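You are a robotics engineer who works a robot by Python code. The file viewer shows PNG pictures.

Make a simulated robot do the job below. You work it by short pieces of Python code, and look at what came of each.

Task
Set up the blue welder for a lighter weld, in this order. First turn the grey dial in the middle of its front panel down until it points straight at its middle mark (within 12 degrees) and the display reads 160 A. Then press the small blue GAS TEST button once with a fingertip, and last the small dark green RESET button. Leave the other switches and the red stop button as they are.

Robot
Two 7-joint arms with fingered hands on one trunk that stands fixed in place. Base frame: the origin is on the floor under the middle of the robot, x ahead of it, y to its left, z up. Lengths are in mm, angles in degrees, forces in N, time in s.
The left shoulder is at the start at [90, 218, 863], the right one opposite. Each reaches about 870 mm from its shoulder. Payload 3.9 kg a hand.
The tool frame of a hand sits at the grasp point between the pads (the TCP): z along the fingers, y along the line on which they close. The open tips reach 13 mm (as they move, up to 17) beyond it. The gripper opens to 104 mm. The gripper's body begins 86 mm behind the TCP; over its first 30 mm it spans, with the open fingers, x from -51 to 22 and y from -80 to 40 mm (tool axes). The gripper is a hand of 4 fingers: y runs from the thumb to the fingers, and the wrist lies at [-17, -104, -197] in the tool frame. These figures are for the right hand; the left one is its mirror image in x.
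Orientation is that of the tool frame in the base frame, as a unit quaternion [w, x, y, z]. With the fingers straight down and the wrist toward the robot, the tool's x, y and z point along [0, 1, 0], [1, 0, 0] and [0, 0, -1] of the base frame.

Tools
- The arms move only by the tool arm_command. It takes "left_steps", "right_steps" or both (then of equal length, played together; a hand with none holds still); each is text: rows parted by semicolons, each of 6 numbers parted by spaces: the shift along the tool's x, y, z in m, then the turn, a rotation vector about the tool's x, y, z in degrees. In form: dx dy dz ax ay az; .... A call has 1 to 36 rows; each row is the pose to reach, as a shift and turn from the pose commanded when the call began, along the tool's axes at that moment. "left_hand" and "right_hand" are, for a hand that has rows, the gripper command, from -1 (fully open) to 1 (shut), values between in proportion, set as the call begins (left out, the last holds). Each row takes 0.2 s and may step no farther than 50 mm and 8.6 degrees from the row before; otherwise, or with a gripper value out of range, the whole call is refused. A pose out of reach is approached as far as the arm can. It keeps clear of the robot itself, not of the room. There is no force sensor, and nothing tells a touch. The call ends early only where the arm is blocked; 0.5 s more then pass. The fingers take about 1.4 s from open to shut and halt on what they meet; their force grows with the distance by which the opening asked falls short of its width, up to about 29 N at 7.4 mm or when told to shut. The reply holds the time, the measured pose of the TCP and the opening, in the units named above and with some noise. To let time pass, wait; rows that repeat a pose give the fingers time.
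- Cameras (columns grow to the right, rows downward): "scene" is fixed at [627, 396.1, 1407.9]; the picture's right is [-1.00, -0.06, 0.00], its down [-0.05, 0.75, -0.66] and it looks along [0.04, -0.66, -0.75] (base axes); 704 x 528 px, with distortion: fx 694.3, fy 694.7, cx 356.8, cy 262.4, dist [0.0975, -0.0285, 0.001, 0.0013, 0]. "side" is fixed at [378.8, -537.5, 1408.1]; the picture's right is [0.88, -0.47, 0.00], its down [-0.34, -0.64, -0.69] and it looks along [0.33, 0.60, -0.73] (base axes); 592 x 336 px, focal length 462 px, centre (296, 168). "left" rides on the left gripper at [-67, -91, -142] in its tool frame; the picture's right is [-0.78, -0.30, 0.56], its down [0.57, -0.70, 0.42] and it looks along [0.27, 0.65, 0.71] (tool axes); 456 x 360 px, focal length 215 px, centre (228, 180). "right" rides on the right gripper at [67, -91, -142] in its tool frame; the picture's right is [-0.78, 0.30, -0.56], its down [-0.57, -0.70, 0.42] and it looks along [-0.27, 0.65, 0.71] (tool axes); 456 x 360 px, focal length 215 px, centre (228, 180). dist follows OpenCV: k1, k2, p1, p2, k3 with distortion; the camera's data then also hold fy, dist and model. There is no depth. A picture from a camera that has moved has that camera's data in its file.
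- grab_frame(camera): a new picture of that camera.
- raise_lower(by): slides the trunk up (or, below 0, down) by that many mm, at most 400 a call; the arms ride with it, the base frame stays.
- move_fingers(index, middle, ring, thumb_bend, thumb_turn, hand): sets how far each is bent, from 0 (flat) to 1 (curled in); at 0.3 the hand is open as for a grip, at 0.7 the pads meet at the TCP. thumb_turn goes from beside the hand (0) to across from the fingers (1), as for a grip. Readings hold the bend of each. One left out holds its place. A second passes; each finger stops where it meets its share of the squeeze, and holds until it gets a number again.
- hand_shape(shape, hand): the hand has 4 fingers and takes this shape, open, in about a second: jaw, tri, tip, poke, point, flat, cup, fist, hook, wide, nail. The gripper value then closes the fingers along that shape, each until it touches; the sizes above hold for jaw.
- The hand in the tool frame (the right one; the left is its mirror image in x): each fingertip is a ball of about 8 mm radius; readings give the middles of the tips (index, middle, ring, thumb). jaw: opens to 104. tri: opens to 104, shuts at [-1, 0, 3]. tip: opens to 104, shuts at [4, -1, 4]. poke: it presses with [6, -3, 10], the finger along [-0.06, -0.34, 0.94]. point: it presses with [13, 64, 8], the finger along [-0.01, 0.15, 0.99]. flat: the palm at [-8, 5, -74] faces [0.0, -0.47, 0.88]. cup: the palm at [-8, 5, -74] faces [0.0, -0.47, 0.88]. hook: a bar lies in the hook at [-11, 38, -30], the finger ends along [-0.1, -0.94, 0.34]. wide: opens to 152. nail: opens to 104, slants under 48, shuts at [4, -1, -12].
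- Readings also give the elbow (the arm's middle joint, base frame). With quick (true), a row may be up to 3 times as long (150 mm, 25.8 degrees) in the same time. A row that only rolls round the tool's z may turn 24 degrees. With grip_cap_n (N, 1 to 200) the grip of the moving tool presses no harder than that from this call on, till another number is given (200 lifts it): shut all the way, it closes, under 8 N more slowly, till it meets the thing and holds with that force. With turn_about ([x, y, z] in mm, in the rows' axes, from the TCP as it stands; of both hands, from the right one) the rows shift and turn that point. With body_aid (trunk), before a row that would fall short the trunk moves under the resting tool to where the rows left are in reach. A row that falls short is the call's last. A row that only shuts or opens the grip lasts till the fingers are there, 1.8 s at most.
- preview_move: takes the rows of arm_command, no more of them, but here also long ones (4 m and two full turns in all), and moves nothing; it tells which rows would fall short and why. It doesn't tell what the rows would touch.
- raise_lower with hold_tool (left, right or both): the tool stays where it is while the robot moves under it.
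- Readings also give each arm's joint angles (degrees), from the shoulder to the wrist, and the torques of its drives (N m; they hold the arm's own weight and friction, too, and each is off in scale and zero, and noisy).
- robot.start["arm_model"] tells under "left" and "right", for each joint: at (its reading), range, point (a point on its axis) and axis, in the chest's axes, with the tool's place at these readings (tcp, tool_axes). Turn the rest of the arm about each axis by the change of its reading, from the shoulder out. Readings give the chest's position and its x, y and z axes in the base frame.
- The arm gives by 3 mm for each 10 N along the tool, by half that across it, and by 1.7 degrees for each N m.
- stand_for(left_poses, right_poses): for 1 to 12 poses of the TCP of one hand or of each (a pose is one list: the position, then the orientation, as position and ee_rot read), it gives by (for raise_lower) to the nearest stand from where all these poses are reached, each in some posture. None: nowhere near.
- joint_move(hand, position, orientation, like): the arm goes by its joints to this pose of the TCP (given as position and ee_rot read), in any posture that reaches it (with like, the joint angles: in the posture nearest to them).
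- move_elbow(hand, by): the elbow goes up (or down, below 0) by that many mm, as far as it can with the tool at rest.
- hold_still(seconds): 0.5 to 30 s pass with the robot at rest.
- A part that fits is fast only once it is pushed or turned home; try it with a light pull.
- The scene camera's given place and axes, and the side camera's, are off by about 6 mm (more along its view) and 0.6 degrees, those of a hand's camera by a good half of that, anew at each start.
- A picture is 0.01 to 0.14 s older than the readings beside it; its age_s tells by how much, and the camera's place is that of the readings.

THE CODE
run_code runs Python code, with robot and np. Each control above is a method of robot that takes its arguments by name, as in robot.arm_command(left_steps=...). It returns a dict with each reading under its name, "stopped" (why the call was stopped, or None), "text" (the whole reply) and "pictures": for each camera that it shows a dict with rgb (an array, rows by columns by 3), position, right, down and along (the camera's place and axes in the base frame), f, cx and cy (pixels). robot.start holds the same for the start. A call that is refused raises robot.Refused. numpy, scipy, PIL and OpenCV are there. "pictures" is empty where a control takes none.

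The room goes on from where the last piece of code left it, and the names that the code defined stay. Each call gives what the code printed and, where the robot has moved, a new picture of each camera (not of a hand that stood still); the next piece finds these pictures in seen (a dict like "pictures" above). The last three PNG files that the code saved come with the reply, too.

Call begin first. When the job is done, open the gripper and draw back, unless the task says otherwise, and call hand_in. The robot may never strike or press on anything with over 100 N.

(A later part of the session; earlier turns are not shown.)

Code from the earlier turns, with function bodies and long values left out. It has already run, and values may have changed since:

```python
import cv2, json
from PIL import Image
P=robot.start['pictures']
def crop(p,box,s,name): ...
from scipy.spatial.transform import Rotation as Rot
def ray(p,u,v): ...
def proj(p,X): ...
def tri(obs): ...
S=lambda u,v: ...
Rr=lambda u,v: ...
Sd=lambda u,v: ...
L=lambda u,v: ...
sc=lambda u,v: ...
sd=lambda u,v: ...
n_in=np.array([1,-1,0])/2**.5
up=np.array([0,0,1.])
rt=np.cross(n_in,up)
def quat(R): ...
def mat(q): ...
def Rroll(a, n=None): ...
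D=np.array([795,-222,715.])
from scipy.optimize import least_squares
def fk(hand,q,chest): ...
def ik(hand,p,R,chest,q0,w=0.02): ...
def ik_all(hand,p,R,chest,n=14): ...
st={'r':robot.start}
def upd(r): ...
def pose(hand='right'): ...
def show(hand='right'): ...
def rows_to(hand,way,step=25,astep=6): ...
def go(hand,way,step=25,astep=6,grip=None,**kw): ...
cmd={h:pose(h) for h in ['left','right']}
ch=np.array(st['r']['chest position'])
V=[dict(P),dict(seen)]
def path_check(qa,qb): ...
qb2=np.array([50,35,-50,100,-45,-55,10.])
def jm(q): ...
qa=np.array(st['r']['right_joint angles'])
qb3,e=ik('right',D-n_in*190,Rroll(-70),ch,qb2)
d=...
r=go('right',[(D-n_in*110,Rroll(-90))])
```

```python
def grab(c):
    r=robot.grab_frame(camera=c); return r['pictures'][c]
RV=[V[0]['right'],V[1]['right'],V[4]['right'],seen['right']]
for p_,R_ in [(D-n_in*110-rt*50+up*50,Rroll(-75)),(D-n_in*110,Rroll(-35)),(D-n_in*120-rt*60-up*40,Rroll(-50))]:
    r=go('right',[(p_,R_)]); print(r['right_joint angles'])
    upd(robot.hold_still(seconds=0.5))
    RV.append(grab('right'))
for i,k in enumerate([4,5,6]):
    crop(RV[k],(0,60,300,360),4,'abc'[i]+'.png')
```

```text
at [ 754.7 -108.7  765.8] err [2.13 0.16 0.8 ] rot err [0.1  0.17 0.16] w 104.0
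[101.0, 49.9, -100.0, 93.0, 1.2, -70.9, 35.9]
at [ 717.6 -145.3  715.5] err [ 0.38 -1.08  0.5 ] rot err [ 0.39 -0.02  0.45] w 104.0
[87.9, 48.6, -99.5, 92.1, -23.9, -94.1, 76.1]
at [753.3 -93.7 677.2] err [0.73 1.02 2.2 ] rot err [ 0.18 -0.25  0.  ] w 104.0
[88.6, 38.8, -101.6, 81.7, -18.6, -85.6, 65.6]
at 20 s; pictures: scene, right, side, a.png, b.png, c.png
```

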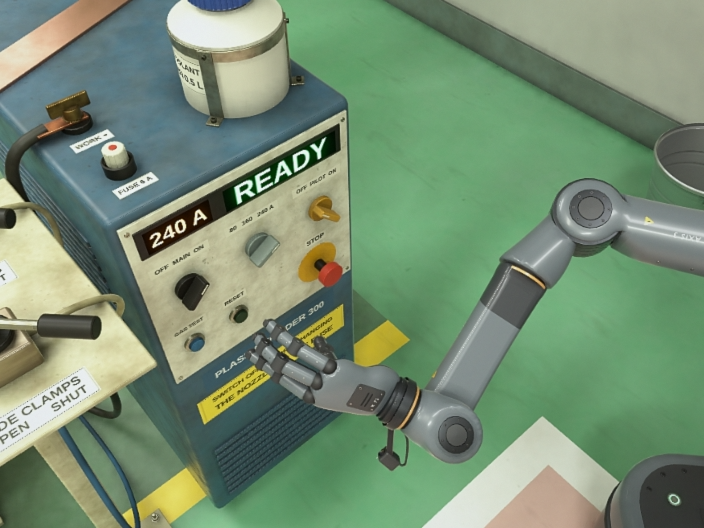

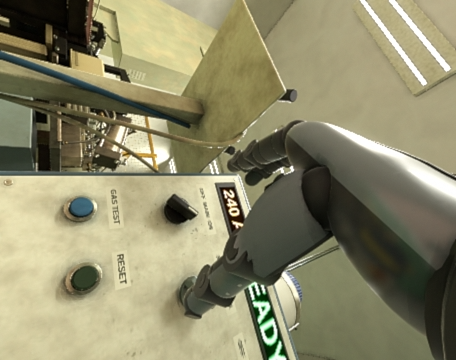

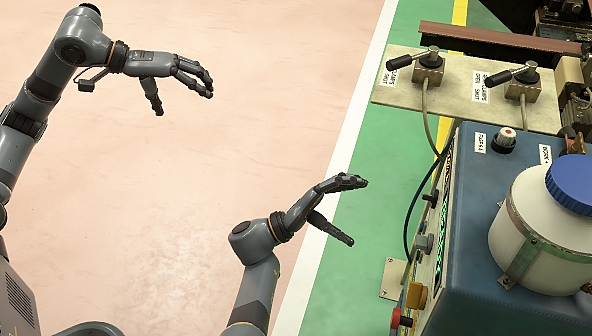

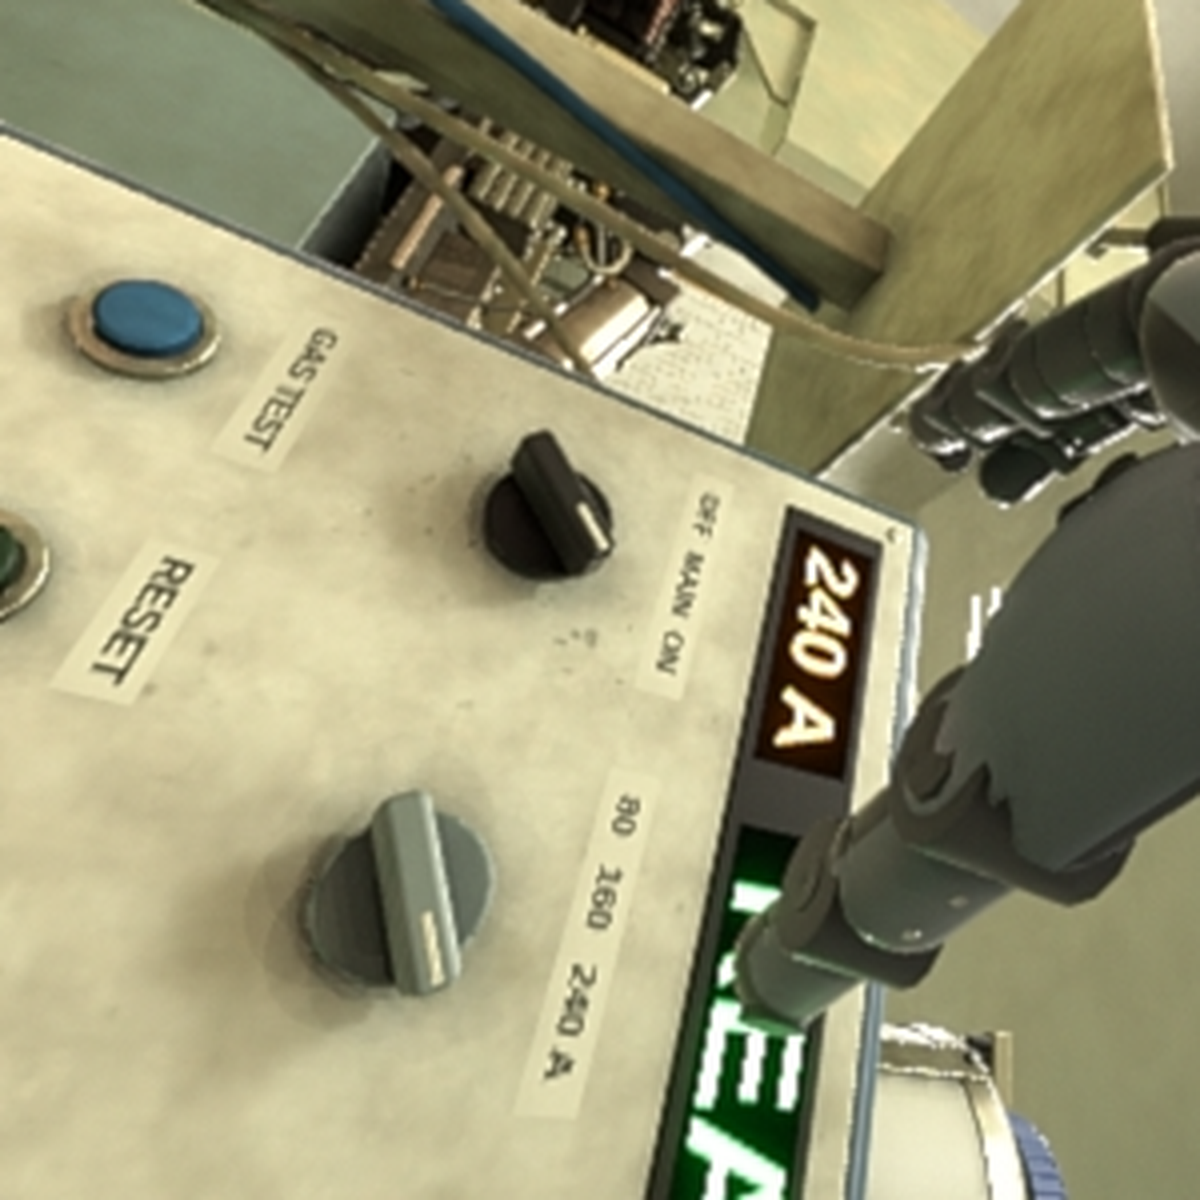

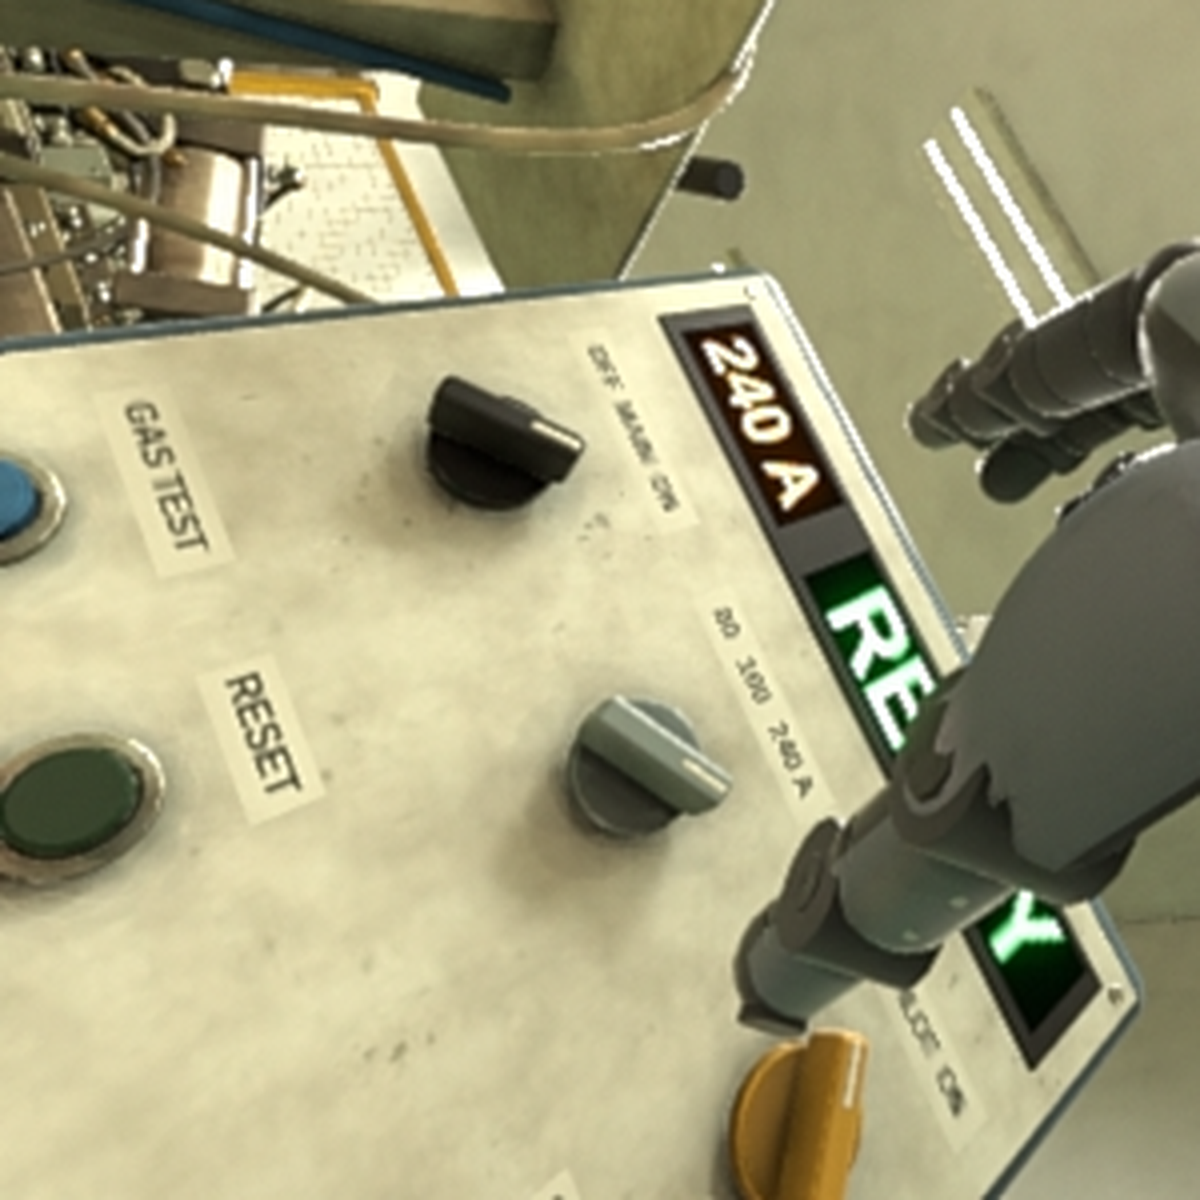

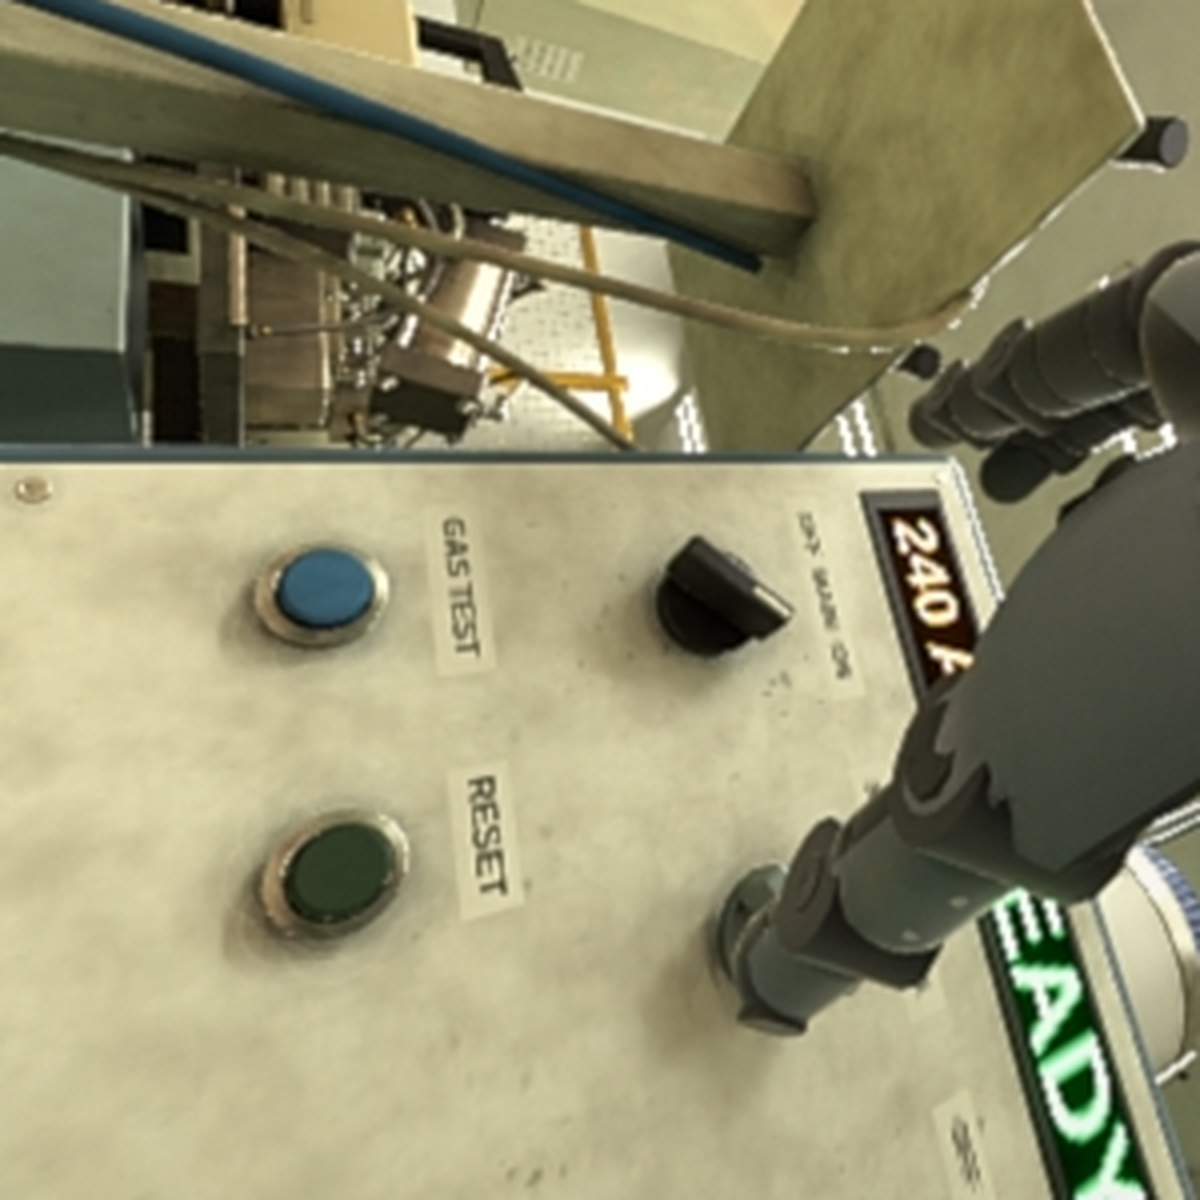

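```python
crop(RV[3],(0,60,300,360),4,'a.png')
crop(RV[1],(190,0,440,160),4,'b.png')
```

```text
at 20 s; pictures: a.png, b.png
```

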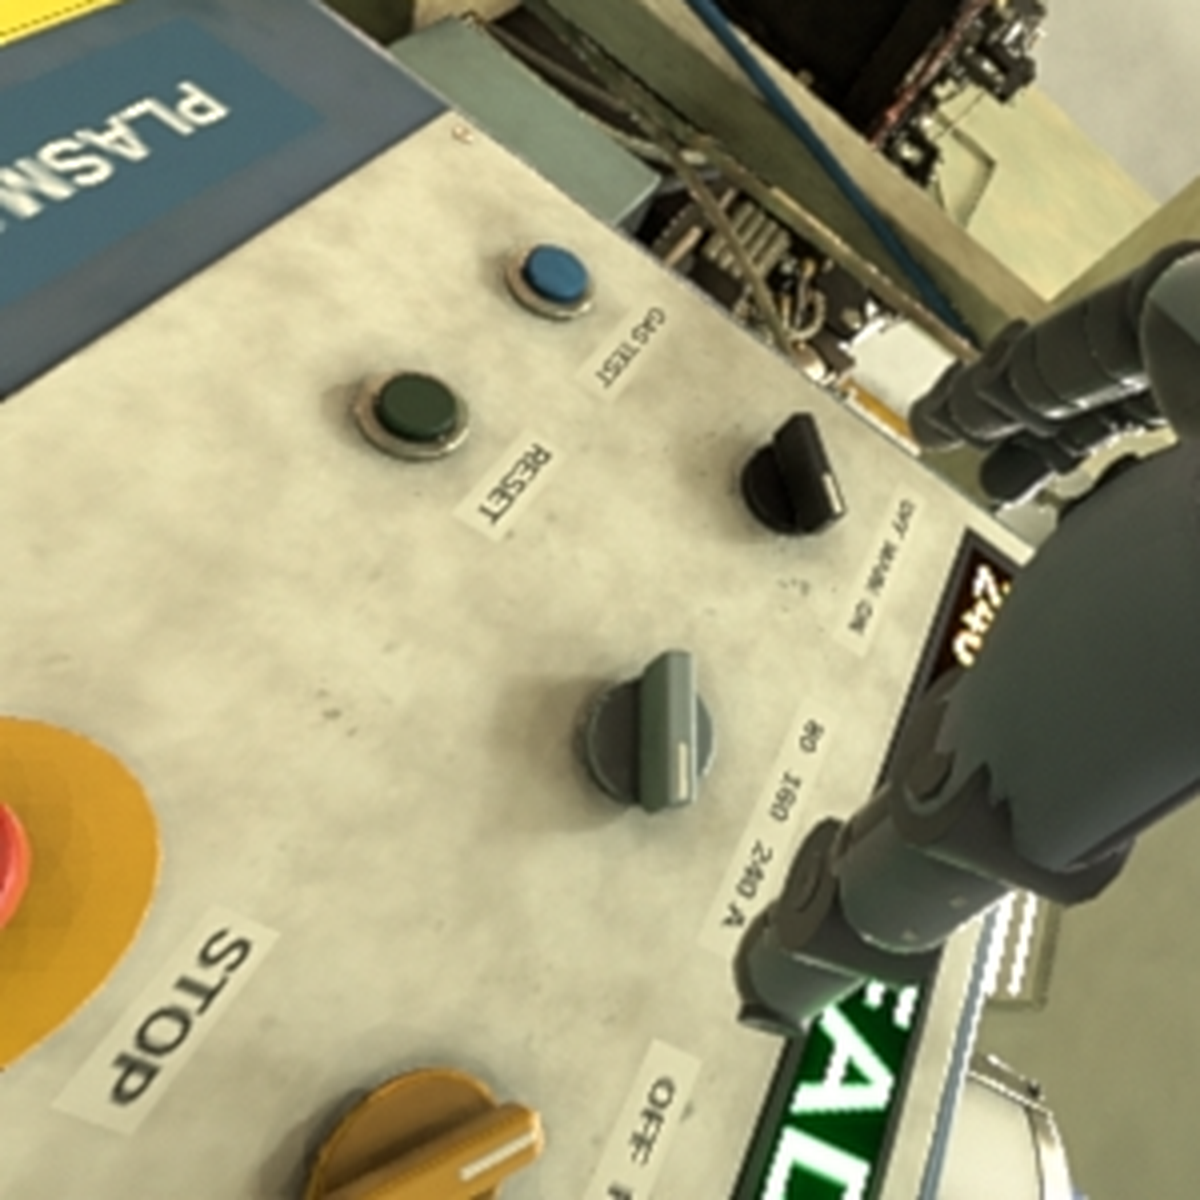

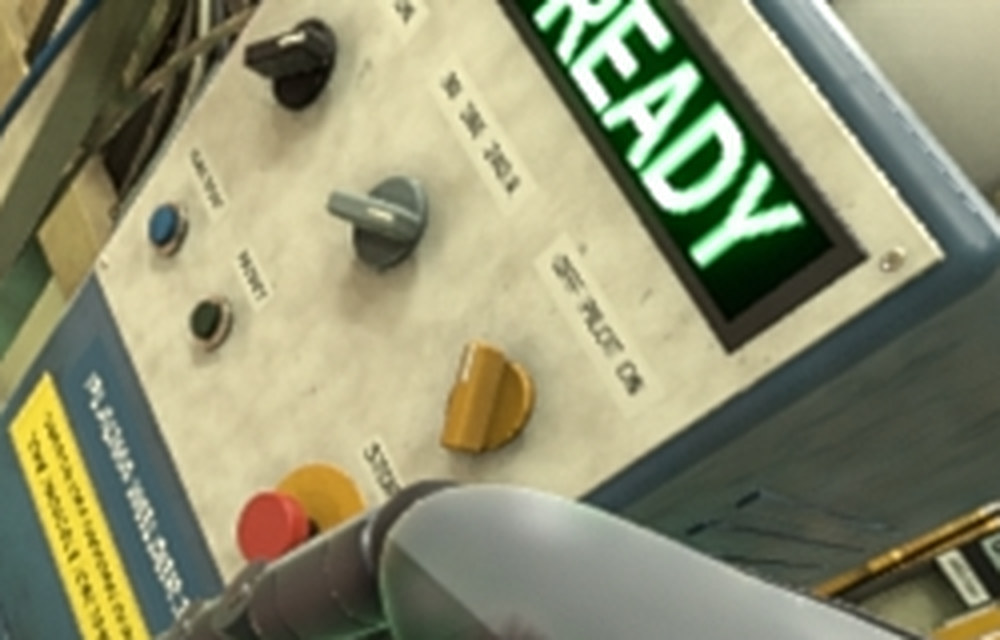

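```python
org={0:(120,0),1:(190,0),2:(0,120),3:(0,60),4:(0,60),5:(0,60),6:(0,60)}
F={0:dict(blue=(203,411),green=(236,511),dTL=(398,15),dBL=(350,105),pm=(328,464),sBL=(171,433)),
1:dict(blue=(162,224),green=(205,319),pm=(379,215),sTR=(893,261),dBR=(731,353),dTR=(866,258),sBL=(104,264),mp=(291,39)),
2:dict(blue=(348,165),green=(267,345),pm=(609,571),sBL=(199,47),dBL=(800,262),dTL=(869,283),mp=(667,293),sTL=(876,275),tail=(580,482)),
3:dict(blue=(556,271),green=(418,404),pm=(683,768),pi=(683,744),po=(683,792),sBL=(463,134),dBL=(970,529),mp=(832,495),tail=(680,655)),
4:dict(blue=(148,314),pm=(433,947),pi=(427,913),po=(438,982),dBL=(788,507),sTL=(892,536),mp=(591,525),tail=(411,795)),
5:dict(green=(70,801),pm=(705,775),pi=(686,762),po=(724,788),dBL=(659,314),dTL=(751,307),sTL=(749,293),dBR=(1033,1069),dTR=(1101,985),sTR=(1116,995),mp=(556,434),tail=(615,703)),
6:dict(blue=(326,586),green=(340,869),sBL=(33,489),dBL=(860,492),mp=(772,602))}
obs=[(i,k,org[i][0]+u/4-.5,org[i][1]+v/4-.5) for i in F for k,(u,v) in F[i].items()]
names=sorted({o[1] for o in obs})
X0={k:tri([(RV[i],u,v) for i,kk,u,v in obs if kk==k]) for k in names}
for k in names: print(k,*X0[k])
def corr(p,c):
    Rc=np.stack([p['right'],p['down'],p['along']],1)
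    R2=Rc@Rot.from_rotvec(c[3:6],degrees=True).as_matrix()
    q=dict(p); q['position']=p['position']+Rc@c[:3]; q['right'],q['down'],q['along']=R2.T
    return q
def res(x):
    c=x[:6]; X=x[6:].reshape(-1,3); cams=[corr(p,c) for p in RV]
    r=[(proj(cams[i],X[names.index(k)])[0]-(u,v))/0.5 for i,k,u,v in obs]
    return np.r_[np.ravel(r),c[:3]/3,c[3:]/0.4]
s=least_squares(res,np.r_[np.zeros(6),np.ravel([X0[k][0] for k in names])],loss='soft_l1')
C=s.x[:6]; X=dict(zip(names,s.x[6:].reshape(-1,3)))
print('cam',C,'rms px',np.sqrt(np.mean((s.fun[:-6]*.5)**2)))
cov=np.linalg.inv(s.jac.T@s.jac); print(np.sqrt(np.diag(cov))[:12])
for k in names: print(k,X[k],'n,r',(X[k]@n_in).round(1),(X[k]@rt).round(1))
```

```text
blue [ 908.83 -139.85  586.84] [4.8, 4.9, 2.4, 1.5, 4.6, 1.9]
dBL [ 934.09 -126.3   788.28] [2.8, 2.0, 1.3, 3.6, 2.3, 1.5]
dBR [ 712.33 -348.83  789.62] [1.7, 1.7]
dTL [ 935.96 -126.18  833.73] [2.5, 3.1, 1.3]
dTR [ 712.62 -348.66  834.49] [1.3, 1.3]
green [ 853.75 -194.79  587.2 ] [3.3, 4.6, 3.1, 1.8, 1.2, 1.7]
mp [ 876.56 -144.64  714.99] [3.2, 2.3, 0.4, 3.9, 1.7, 2.6]
pi [ 794.37 -219.11  706.13] [1.2, 1.8, 1.7]
pm [ 792.93 -224.34  711.5 ] [4.1, 3.7, 2.0, 1.2, 3.7, 0.3]
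po [ 785.08 -227.18  712.81] [0.6, 1.9, 2.1]
sBL [ 941.56 -120.7   525.31] [3.1, 3.7, 2.7, 1.8, 1.4]
sTL [ 933.64 -121.38  832.34] [0.7, 1.3, 1.8]
sTR [ 707.72 -353.27  839.01] [1.6, 1.6]
tail [ 811.45 -202.95  693.44] [0.9, 1.4, 1.7, 3.0]
cam [-1.61  2.93  5.76  0.16  0.45 -0.63] rms px 0.41221342441175535
[1.16 0.99 0.57 0.11 0.16 0.13 1.64 0.63 0.56 1.37 0.68 0.73]
blue [ 900.6  -141.97  591.54] n,r 737.2 -536.4
dBL [ 927.63 -127.16  787.76] n,r 745.8 -566.0
dBR [ 710.29 -345.52  789.01] n,r 746.6 -257.9
dTL [ 928.9  -127.27  831.88] n,r 746.8 -566.8
dTR [ 710.65 -345.06  832.91] n,r 746.5 -258.5
green [ 848.67 -195.88  591.54] n,r 738.6 -461.6
mp [ 869.73 -144.65  715.3 ] n,r 717.3 -512.7
pi [ 793.37 -218.73  709.08] n,r 715.7 -406.3
pm [ 789.7  -223.52  712.88] n,r 716.5 -400.3
po [ 783.94 -226.37  715.65] n,r 714.4 -394.3
sBL [ 932.19 -124.1   531.74] n,r 746.9 -571.4
sTL [ 935.84 -123.91  836.15] n,r 749.4 -574.1
sTR [ 705.86 -349.62  837.52] n,r 746.3 -251.9
tail [ 809.86 -203.02  696.9 ] n,r 716.2 -429.1
at 20 s; pictures: none, as the robot has not moved
```

```python
def W(n,r,z): return n*n_in+r*rt+z*up
def rectify(p,n,r0,z0,half=40,s=6,grid=True):
    g=(np.arange(int(2*half*s))+.5)/s-half
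    rr,zz=np.meshgrid(r0+g,z0-g)
    Xw=n*n_in+rr[...,None]*rt+zz[...,None]*up
    uv=proj(p,Xw.reshape(-1,3)).reshape(rr.shape+(2,)).astype(np.float32)
    im=cv2.remap(p['rgb'],uv[...,0],uv[...,1],cv2.INTER_CUBIC)
    if grid:
        for k in range(-int(half//10)*10,int(half)+1,10):
            for j in range(-int(half//10)*10,int(half)+1,10):
                cv2.circle(im,(int((k+half)*s),int((j+half)*s)),3 if (k,j)==(0,0) else 1,(255,0,0),-1)
    return im
cams=[corr(p,C) for p in RV]
a=np.vstack([np.hstack([rectify(cams[i],n,-412,706,35,5) for i in [1,3,4,5]]) for n in [716,740,747]])
Image.fromarray(a).save('a.png')
Image.fromarray(np.hstack([rectify(cams[i],747,-412,690,170,2,False) for i in [2,3]])).save('b.png')
```

```text
at 20 s; pictures: a.png, b.png
```

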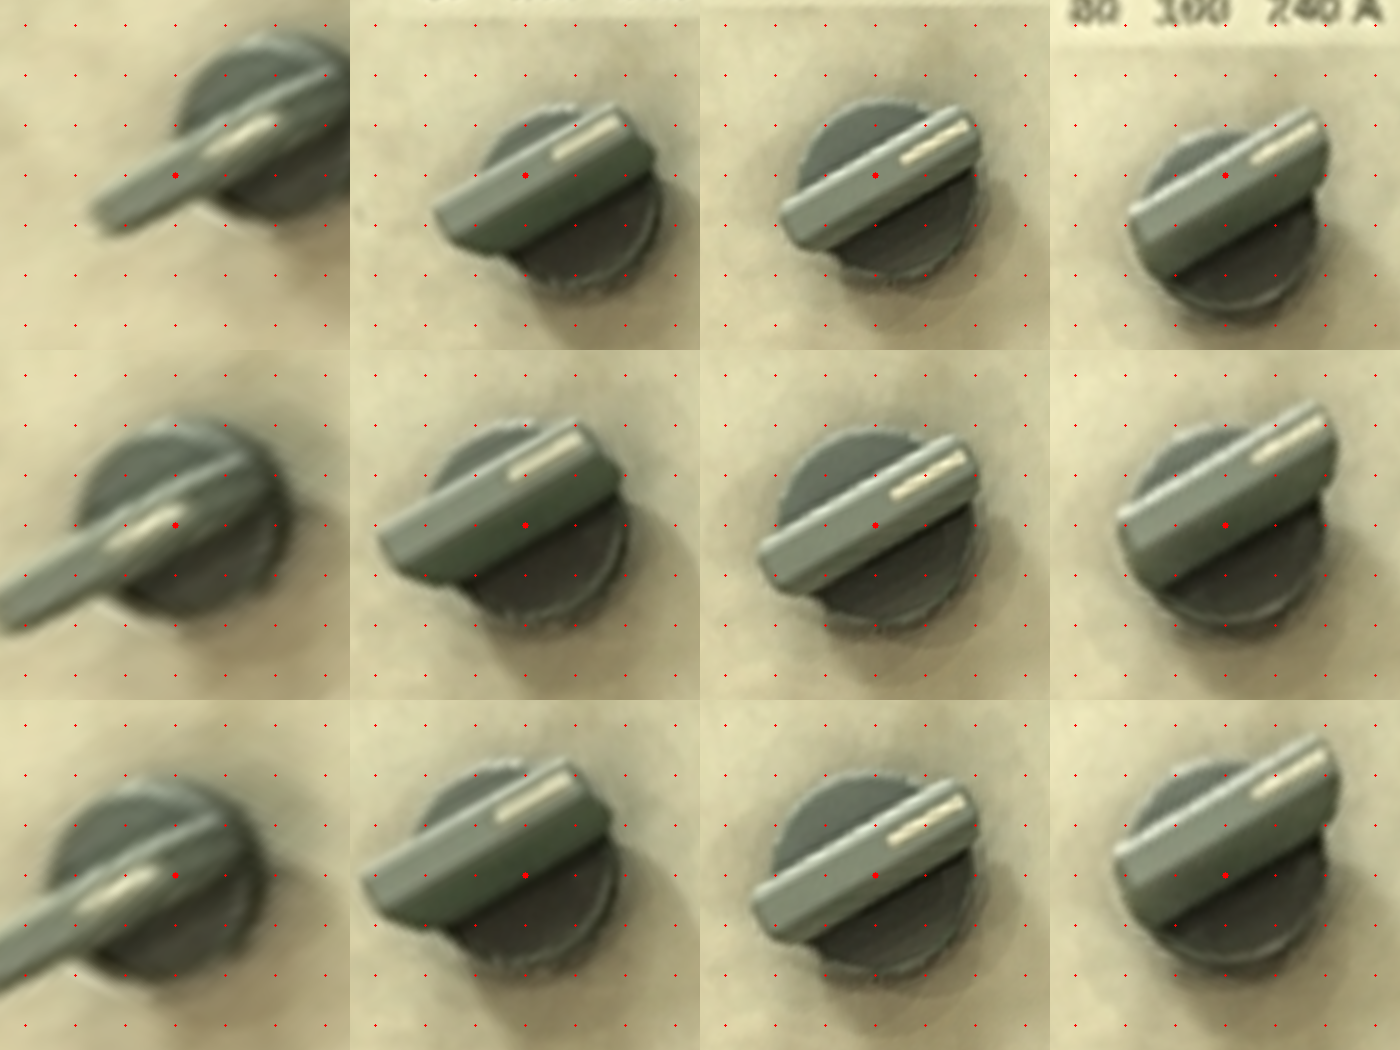

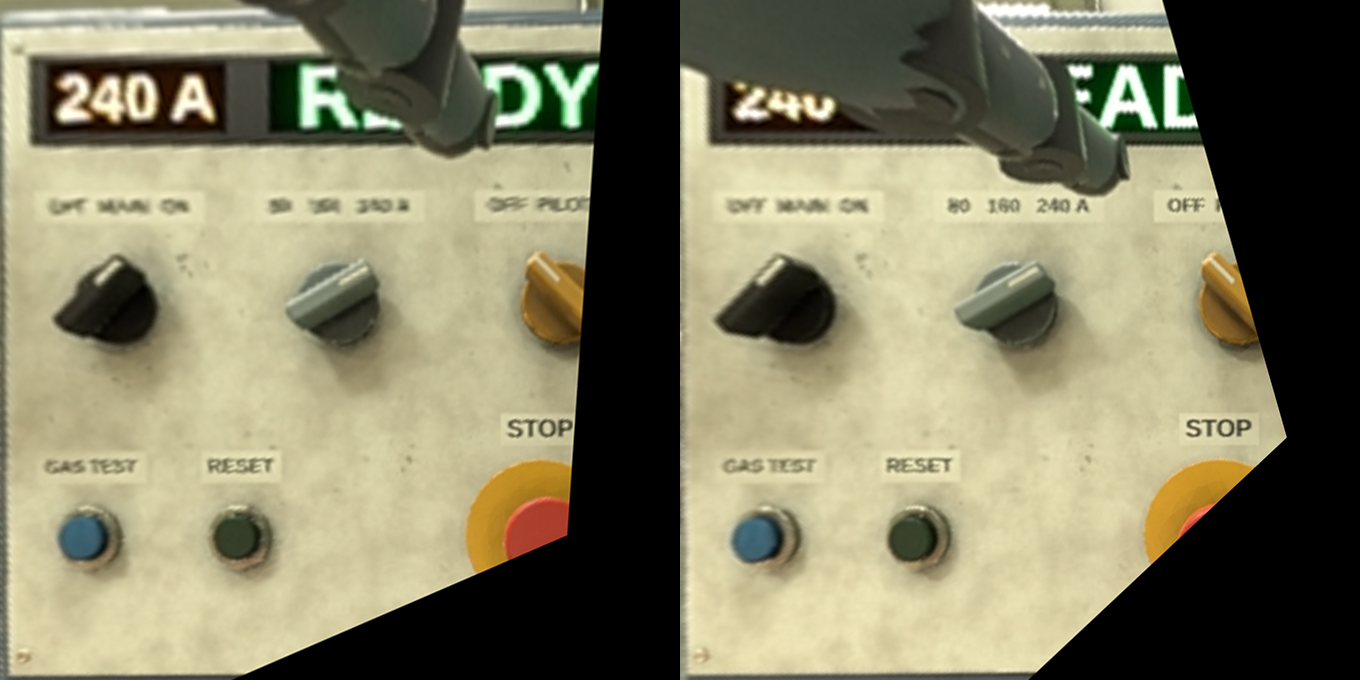

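```python
r0,z0=-411.5,706
r=go('right',[(W(640,r0,z0),Rroll(-30))])
r=upd(robot.hand_shape(shape='tri',hand='right')); show()
for g in [0.0,0.35]:
    r=go('right',[cmd['right']]*5,grip=g); show()
```

```text
at [ 743.3 -163.   707. ] err [-0.22 -1.43  1.  ] rot err [ 0.09 -0.14  0.11] w 104.0
t 21.7 {'position': [741.9, -161.3, 705.3], 'ee_rot': [0.701, 0.559, 0.432, 0.094], 'width': 103.9, 'shape': 'tri', 'bend': [0.3, 0.3, 0.92, 0.3, 0.98], 'fingertips': [[11.6, 59.4, 3.7], [-11.6, 59.4, 3.8], [-29.8, -7.5, -48.5], [-0.1, -60.7, 0.8]], 'joint angles': [87.0, 46.6, -100.4, 84.4, -24.8, -92.5, 83.2], 'joint torques': [17.92, 4.95, 8.4, -1.73, -0.26, -0.63, 0.08], 'elbow': [355.8, -330.5, 720.4]} [-0.0, 0.3, 686.8]
at [ 741.9 -161.3  705.3] err [-1.62  0.27 -0.7 ] rot err [-0.09 -0.    0.33] w 51.2
t 23.9 {'position': [741.9, -161.3, 705.3], 'ee_rot': [0.701, 0.559, 0.432, 0.094], 'width': 51.2, 'shape': 'tri', 'bend': [0.5, 0.5, 0.95, 0.51, 1.0], 'fingertips': [[9.8, 32.8, 3.9], [-11.3, 33.8, 3.7], [-30.3, -6.0, -54.4], [-0.7, -35.0, 2.4]], 'joint angles': [87.0, 46.6, -100.4, 84.4, -24.8, -92.4, 83.2], 'joint torques': [17.74, 5.14, 8.47, -1.78, -0.32, -0.65, 0.06], 'elbow': [355.8, -330.5, 720.4]} [-0.0, 0.3, 686.8]
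at [ 741.9 -161.3  705.3] err [-1.62  0.27 -0.7 ] rot err [-0.09 -0.    0.33] w 33.6
t 25.7 {'position': [741.9, -161.3, 705.3], 'ee_rot': [0.701, 0.559, 0.432, 0.094], 'width': 33.6, 'shape': 'tri', 'bend': [0.58, 0.57, 0.95, 0.57, 1.0], 'fingertips': [[9.0, 24.3, 3.6], [-10.6, 24.8, 4.1], [-30.3, -6.0, -54.4], [-0.9, -25.4, 2.9]], 'joint angles': [87.0, 46.6, -100.4, 84.4, -24.8, -92.4, 83.2], 'joint torques': [17.81, 5.32, 8.54, -1.87, -0.3, -0.68, 0.07], 'elbow': [355.8, -330.5, 720.4]} [-0.0, 0.3, 686.8]
at 26 s; pictures: scene, right, side
```

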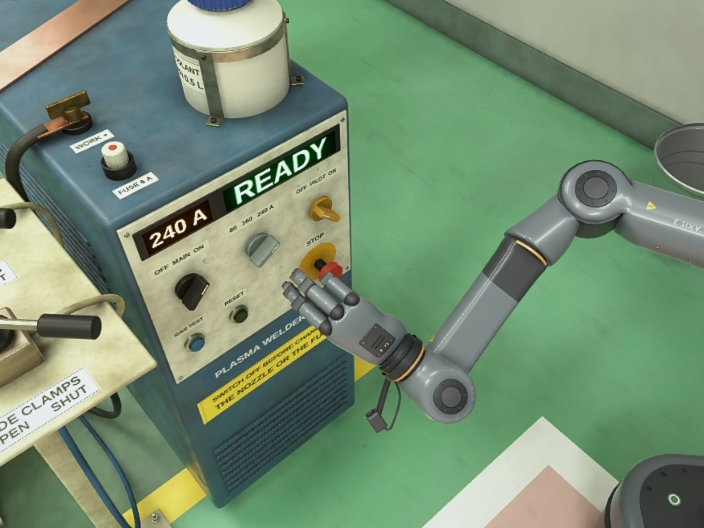

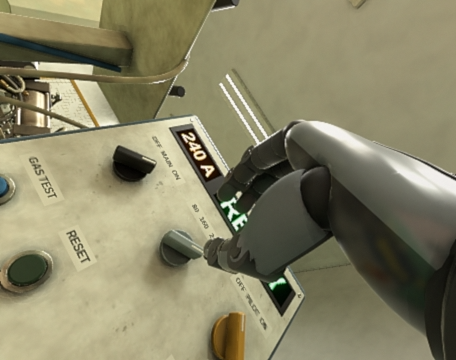

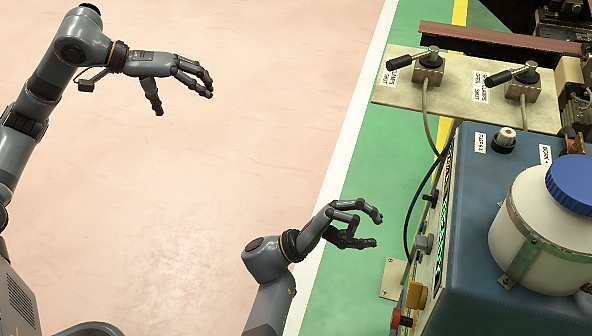

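```python
s,_=rows_to('right',[(W(722,r0,z0),Rroll(-30)),(W(722,r0,z0),Rroll(-100)),(W(640,r0,z0),Rroll(-100))])
print(robot.preview_move(right_steps=s)['text'])
r=go('right',[(W(698,r0,z0),Rroll(-30))],step=12)
r=upd(robot.hold_still(seconds=0.5)); show()
def nrz(p): return np.array([p@n_in,p@rt,p[2]])
print(nrz(pose()[0]))
def look(name='a.png',box=(130,150,330,330),s=5):
    p=grab('right'); pc=corr(p,C)
    im=np.array(Image.fromarray(p['rgb']).crop(box).resize(((box[2]-box[0])*s,(box[3]-box[1])*s),Image.LANCZOS))
    def dot(Xw,col,rad=4):
        u,v=proj(pc,Xw)[0]; cv2.circle(im,(int((u+.5-box[0])*s),int((v+.5-box[1])*s)),rad,col,1 if rad>4 else -1)
    pp,R=pose()
    for t in st['r']['right_fingertips']:
        Xw=pp+R@np.array(t); dot(Xw,(255,0,0)); dot(Xw,(255,0,0),int(8*215/((Xw-pc['position'])@pc['along'])*s))
    dot(W(716,r0,z0),(0,0,255)); dot(X['blue'],(255,255,0)); dot(X['green'],(255,255,0))
    Image.fromarray(im).save(name); return p
p_=look()
crop(grab('side'),(340,180,480,300),7,'b.png')
crop(grab('scene'),(200,190,360,340),6,'c.png')
```

```text
every row is in reach
right fingertips at the last pose, as now bent (base frame): [[762.0, -149.0, 693.0], [765.0, -146.0, 712.0], [704.0, -125.0, 737.0], [728.0, -181.0, 710.0]]
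at [ 784.7 -203.4  705.6] err [ 0.17 -0.81 -0.4 ] rot err [-0.1   0.05  0.06] w 33.5
t 27.6 {'position': [784.4, -203.0, 705.7], 'ee_rot': [0.701, 0.56, 0.431, 0.093], 'width': 33.5, 'shape': 'tri', 'bend': [0.58, 0.57, 0.95, 0.57, 1.0], 'fingertips': [[9.0, 24.3, 3.6], [-10.6, 24.8, 4.1], [-30.3, -6.0, -54.4], [-0.9, -25.4, 2.9]], 'joint angles': [85.8, 47.1, -100.4, 74.9, -25.9, -84.0, 88.1], 'joint torques': [18.98, 5.94, 8.06, -2.05, -0.19, -0.73, 0.06], 'elbow': [354.3, -341.0, 717.9]} [-0.0, 0.3, 686.8]
[ 698.2  -411.11  705.7 ]
at 28 s; pictures: scene, right, side, a.png, b.png, c.png
```

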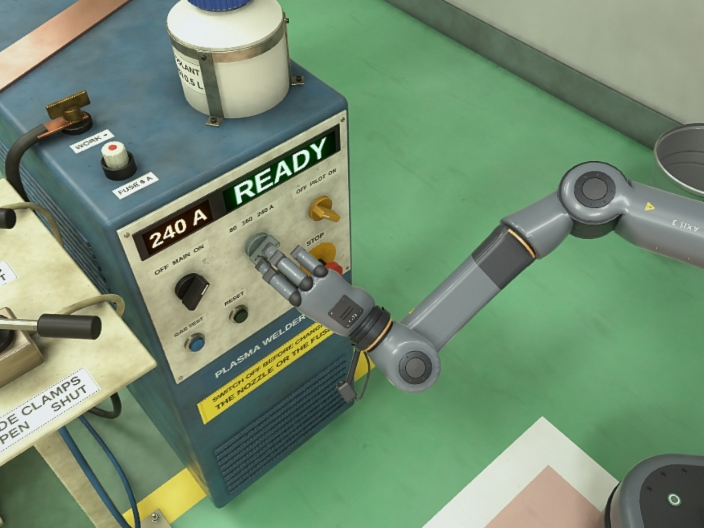

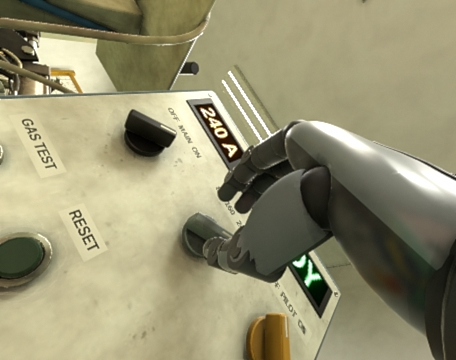

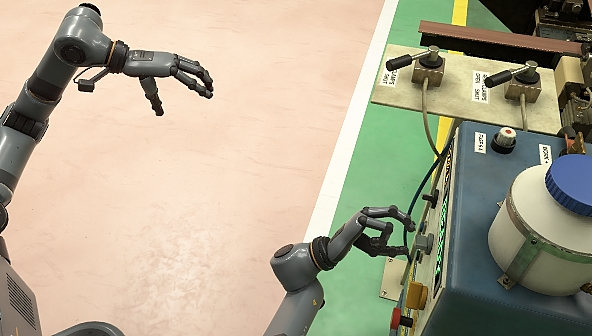

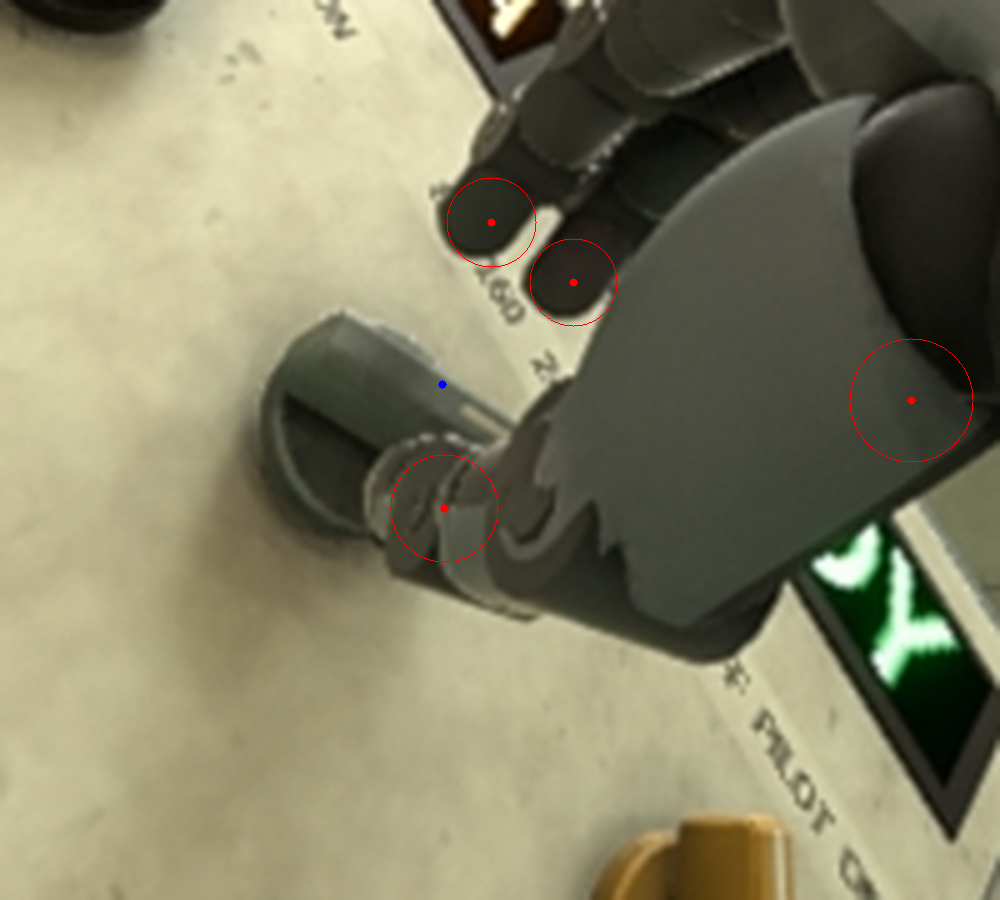

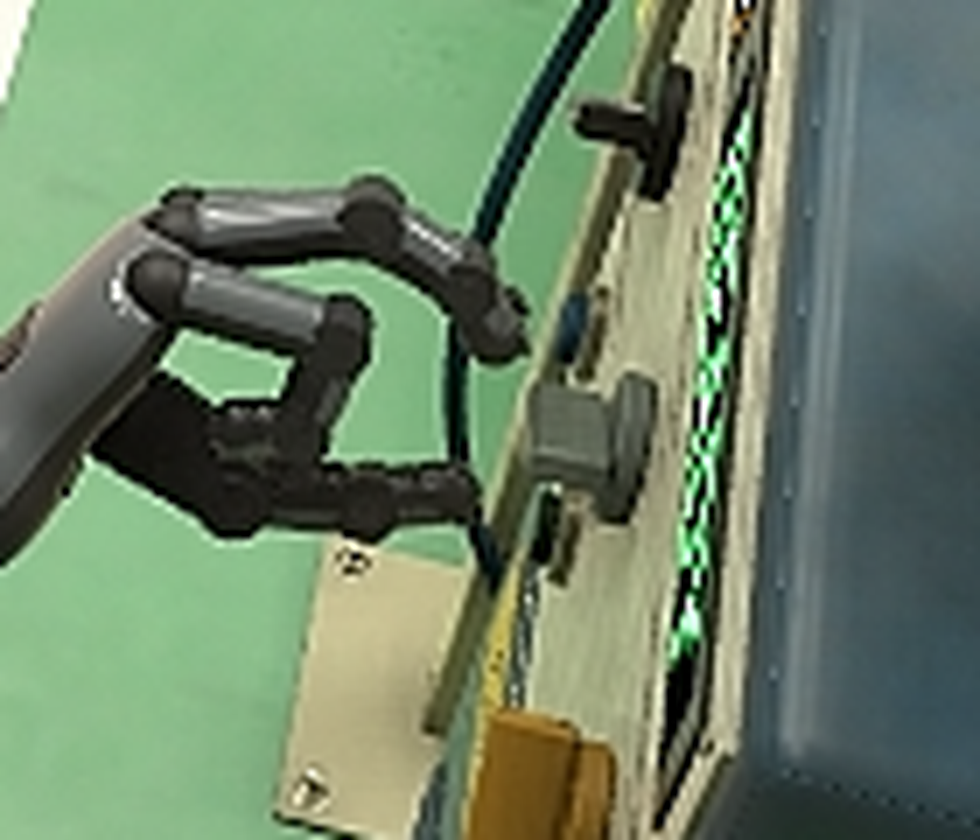

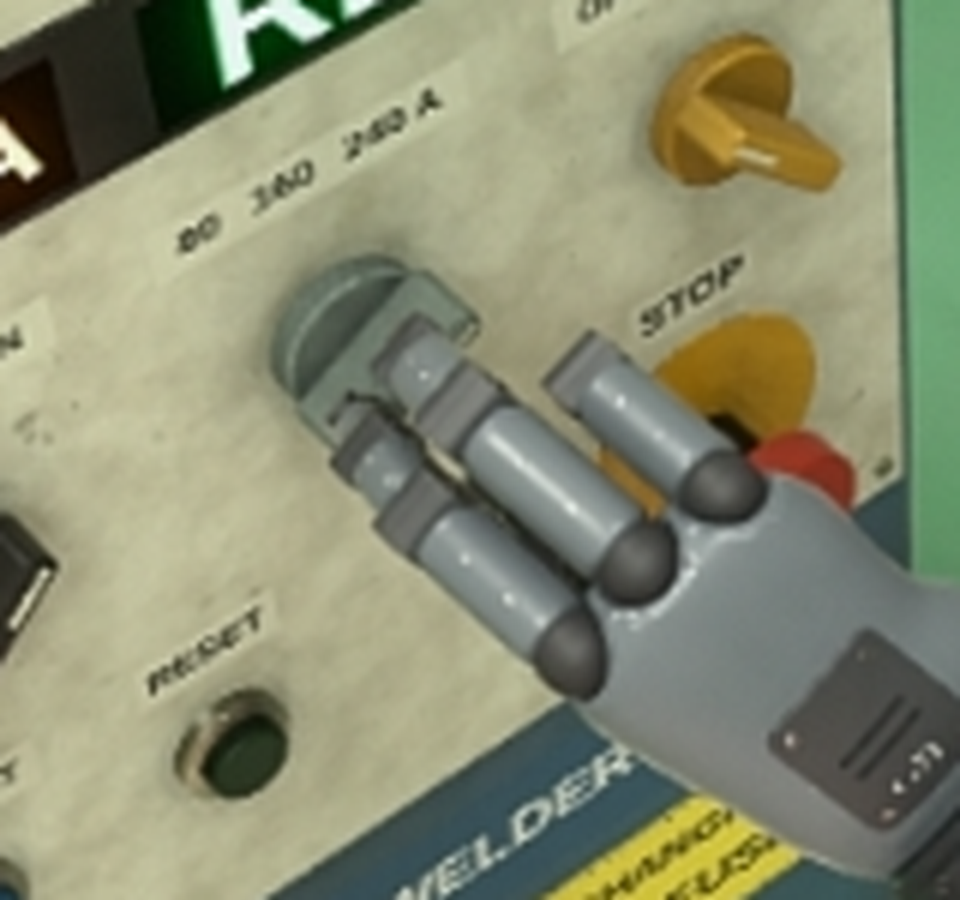

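```python
r=go('right',[(W(723,r0,z0),Rroll(-30))],step=6)
r=go('right',[cmd['right']]*6,grip=1.0,grip_cap_n=20); show()
print(nrz(pose()[0]))
p_=look()
crop(grab('side'),(340,180,480,300),7,'b.png')
crop(grab('scene'),(200,190,360,340),6,'c.png')
```

```text
at [ 800.6 -220.2  706.1] err [-1.61  0.06  0.1 ] rot err [-0.24 -0.01  0.1 ] w 33.5
at [ 800.6 -219.9  706. ] err [-1.61  0.36  0.  ] rot err [-0.19 -0.07  0.18] w 5.7
t 31.4 {'position': [800.6, -219.9, 706.0], 'ee_rot': [0.702, 0.559, 0.431, 0.093], 'width': 5.7, 'shape': 'tri', 'bend': [0.7, 0.69, 0.99, 0.66, 1.0], 'fingertips': [[8.6, 9.4, 3.3], [-10.9, 9.0, 3.6], [-29.9, -7.1, -59.8], [-0.9, -13.0, 1.5]], 'joint angles': [86.0, 46.6, -101.7, 70.6, -25.8, -80.9, 90.7], 'joint torques': [19.0, 6.1, 7.77, -2.51, 0.0, -0.86, 0.1], 'elbow': [354.5, -333.9, 720.7]} [0.7, 0.4, 689.6]
[ 721.6  -410.62  706.  ]
at 31 s; pictures: scene, right, side, a.png, b.png, c.png
```

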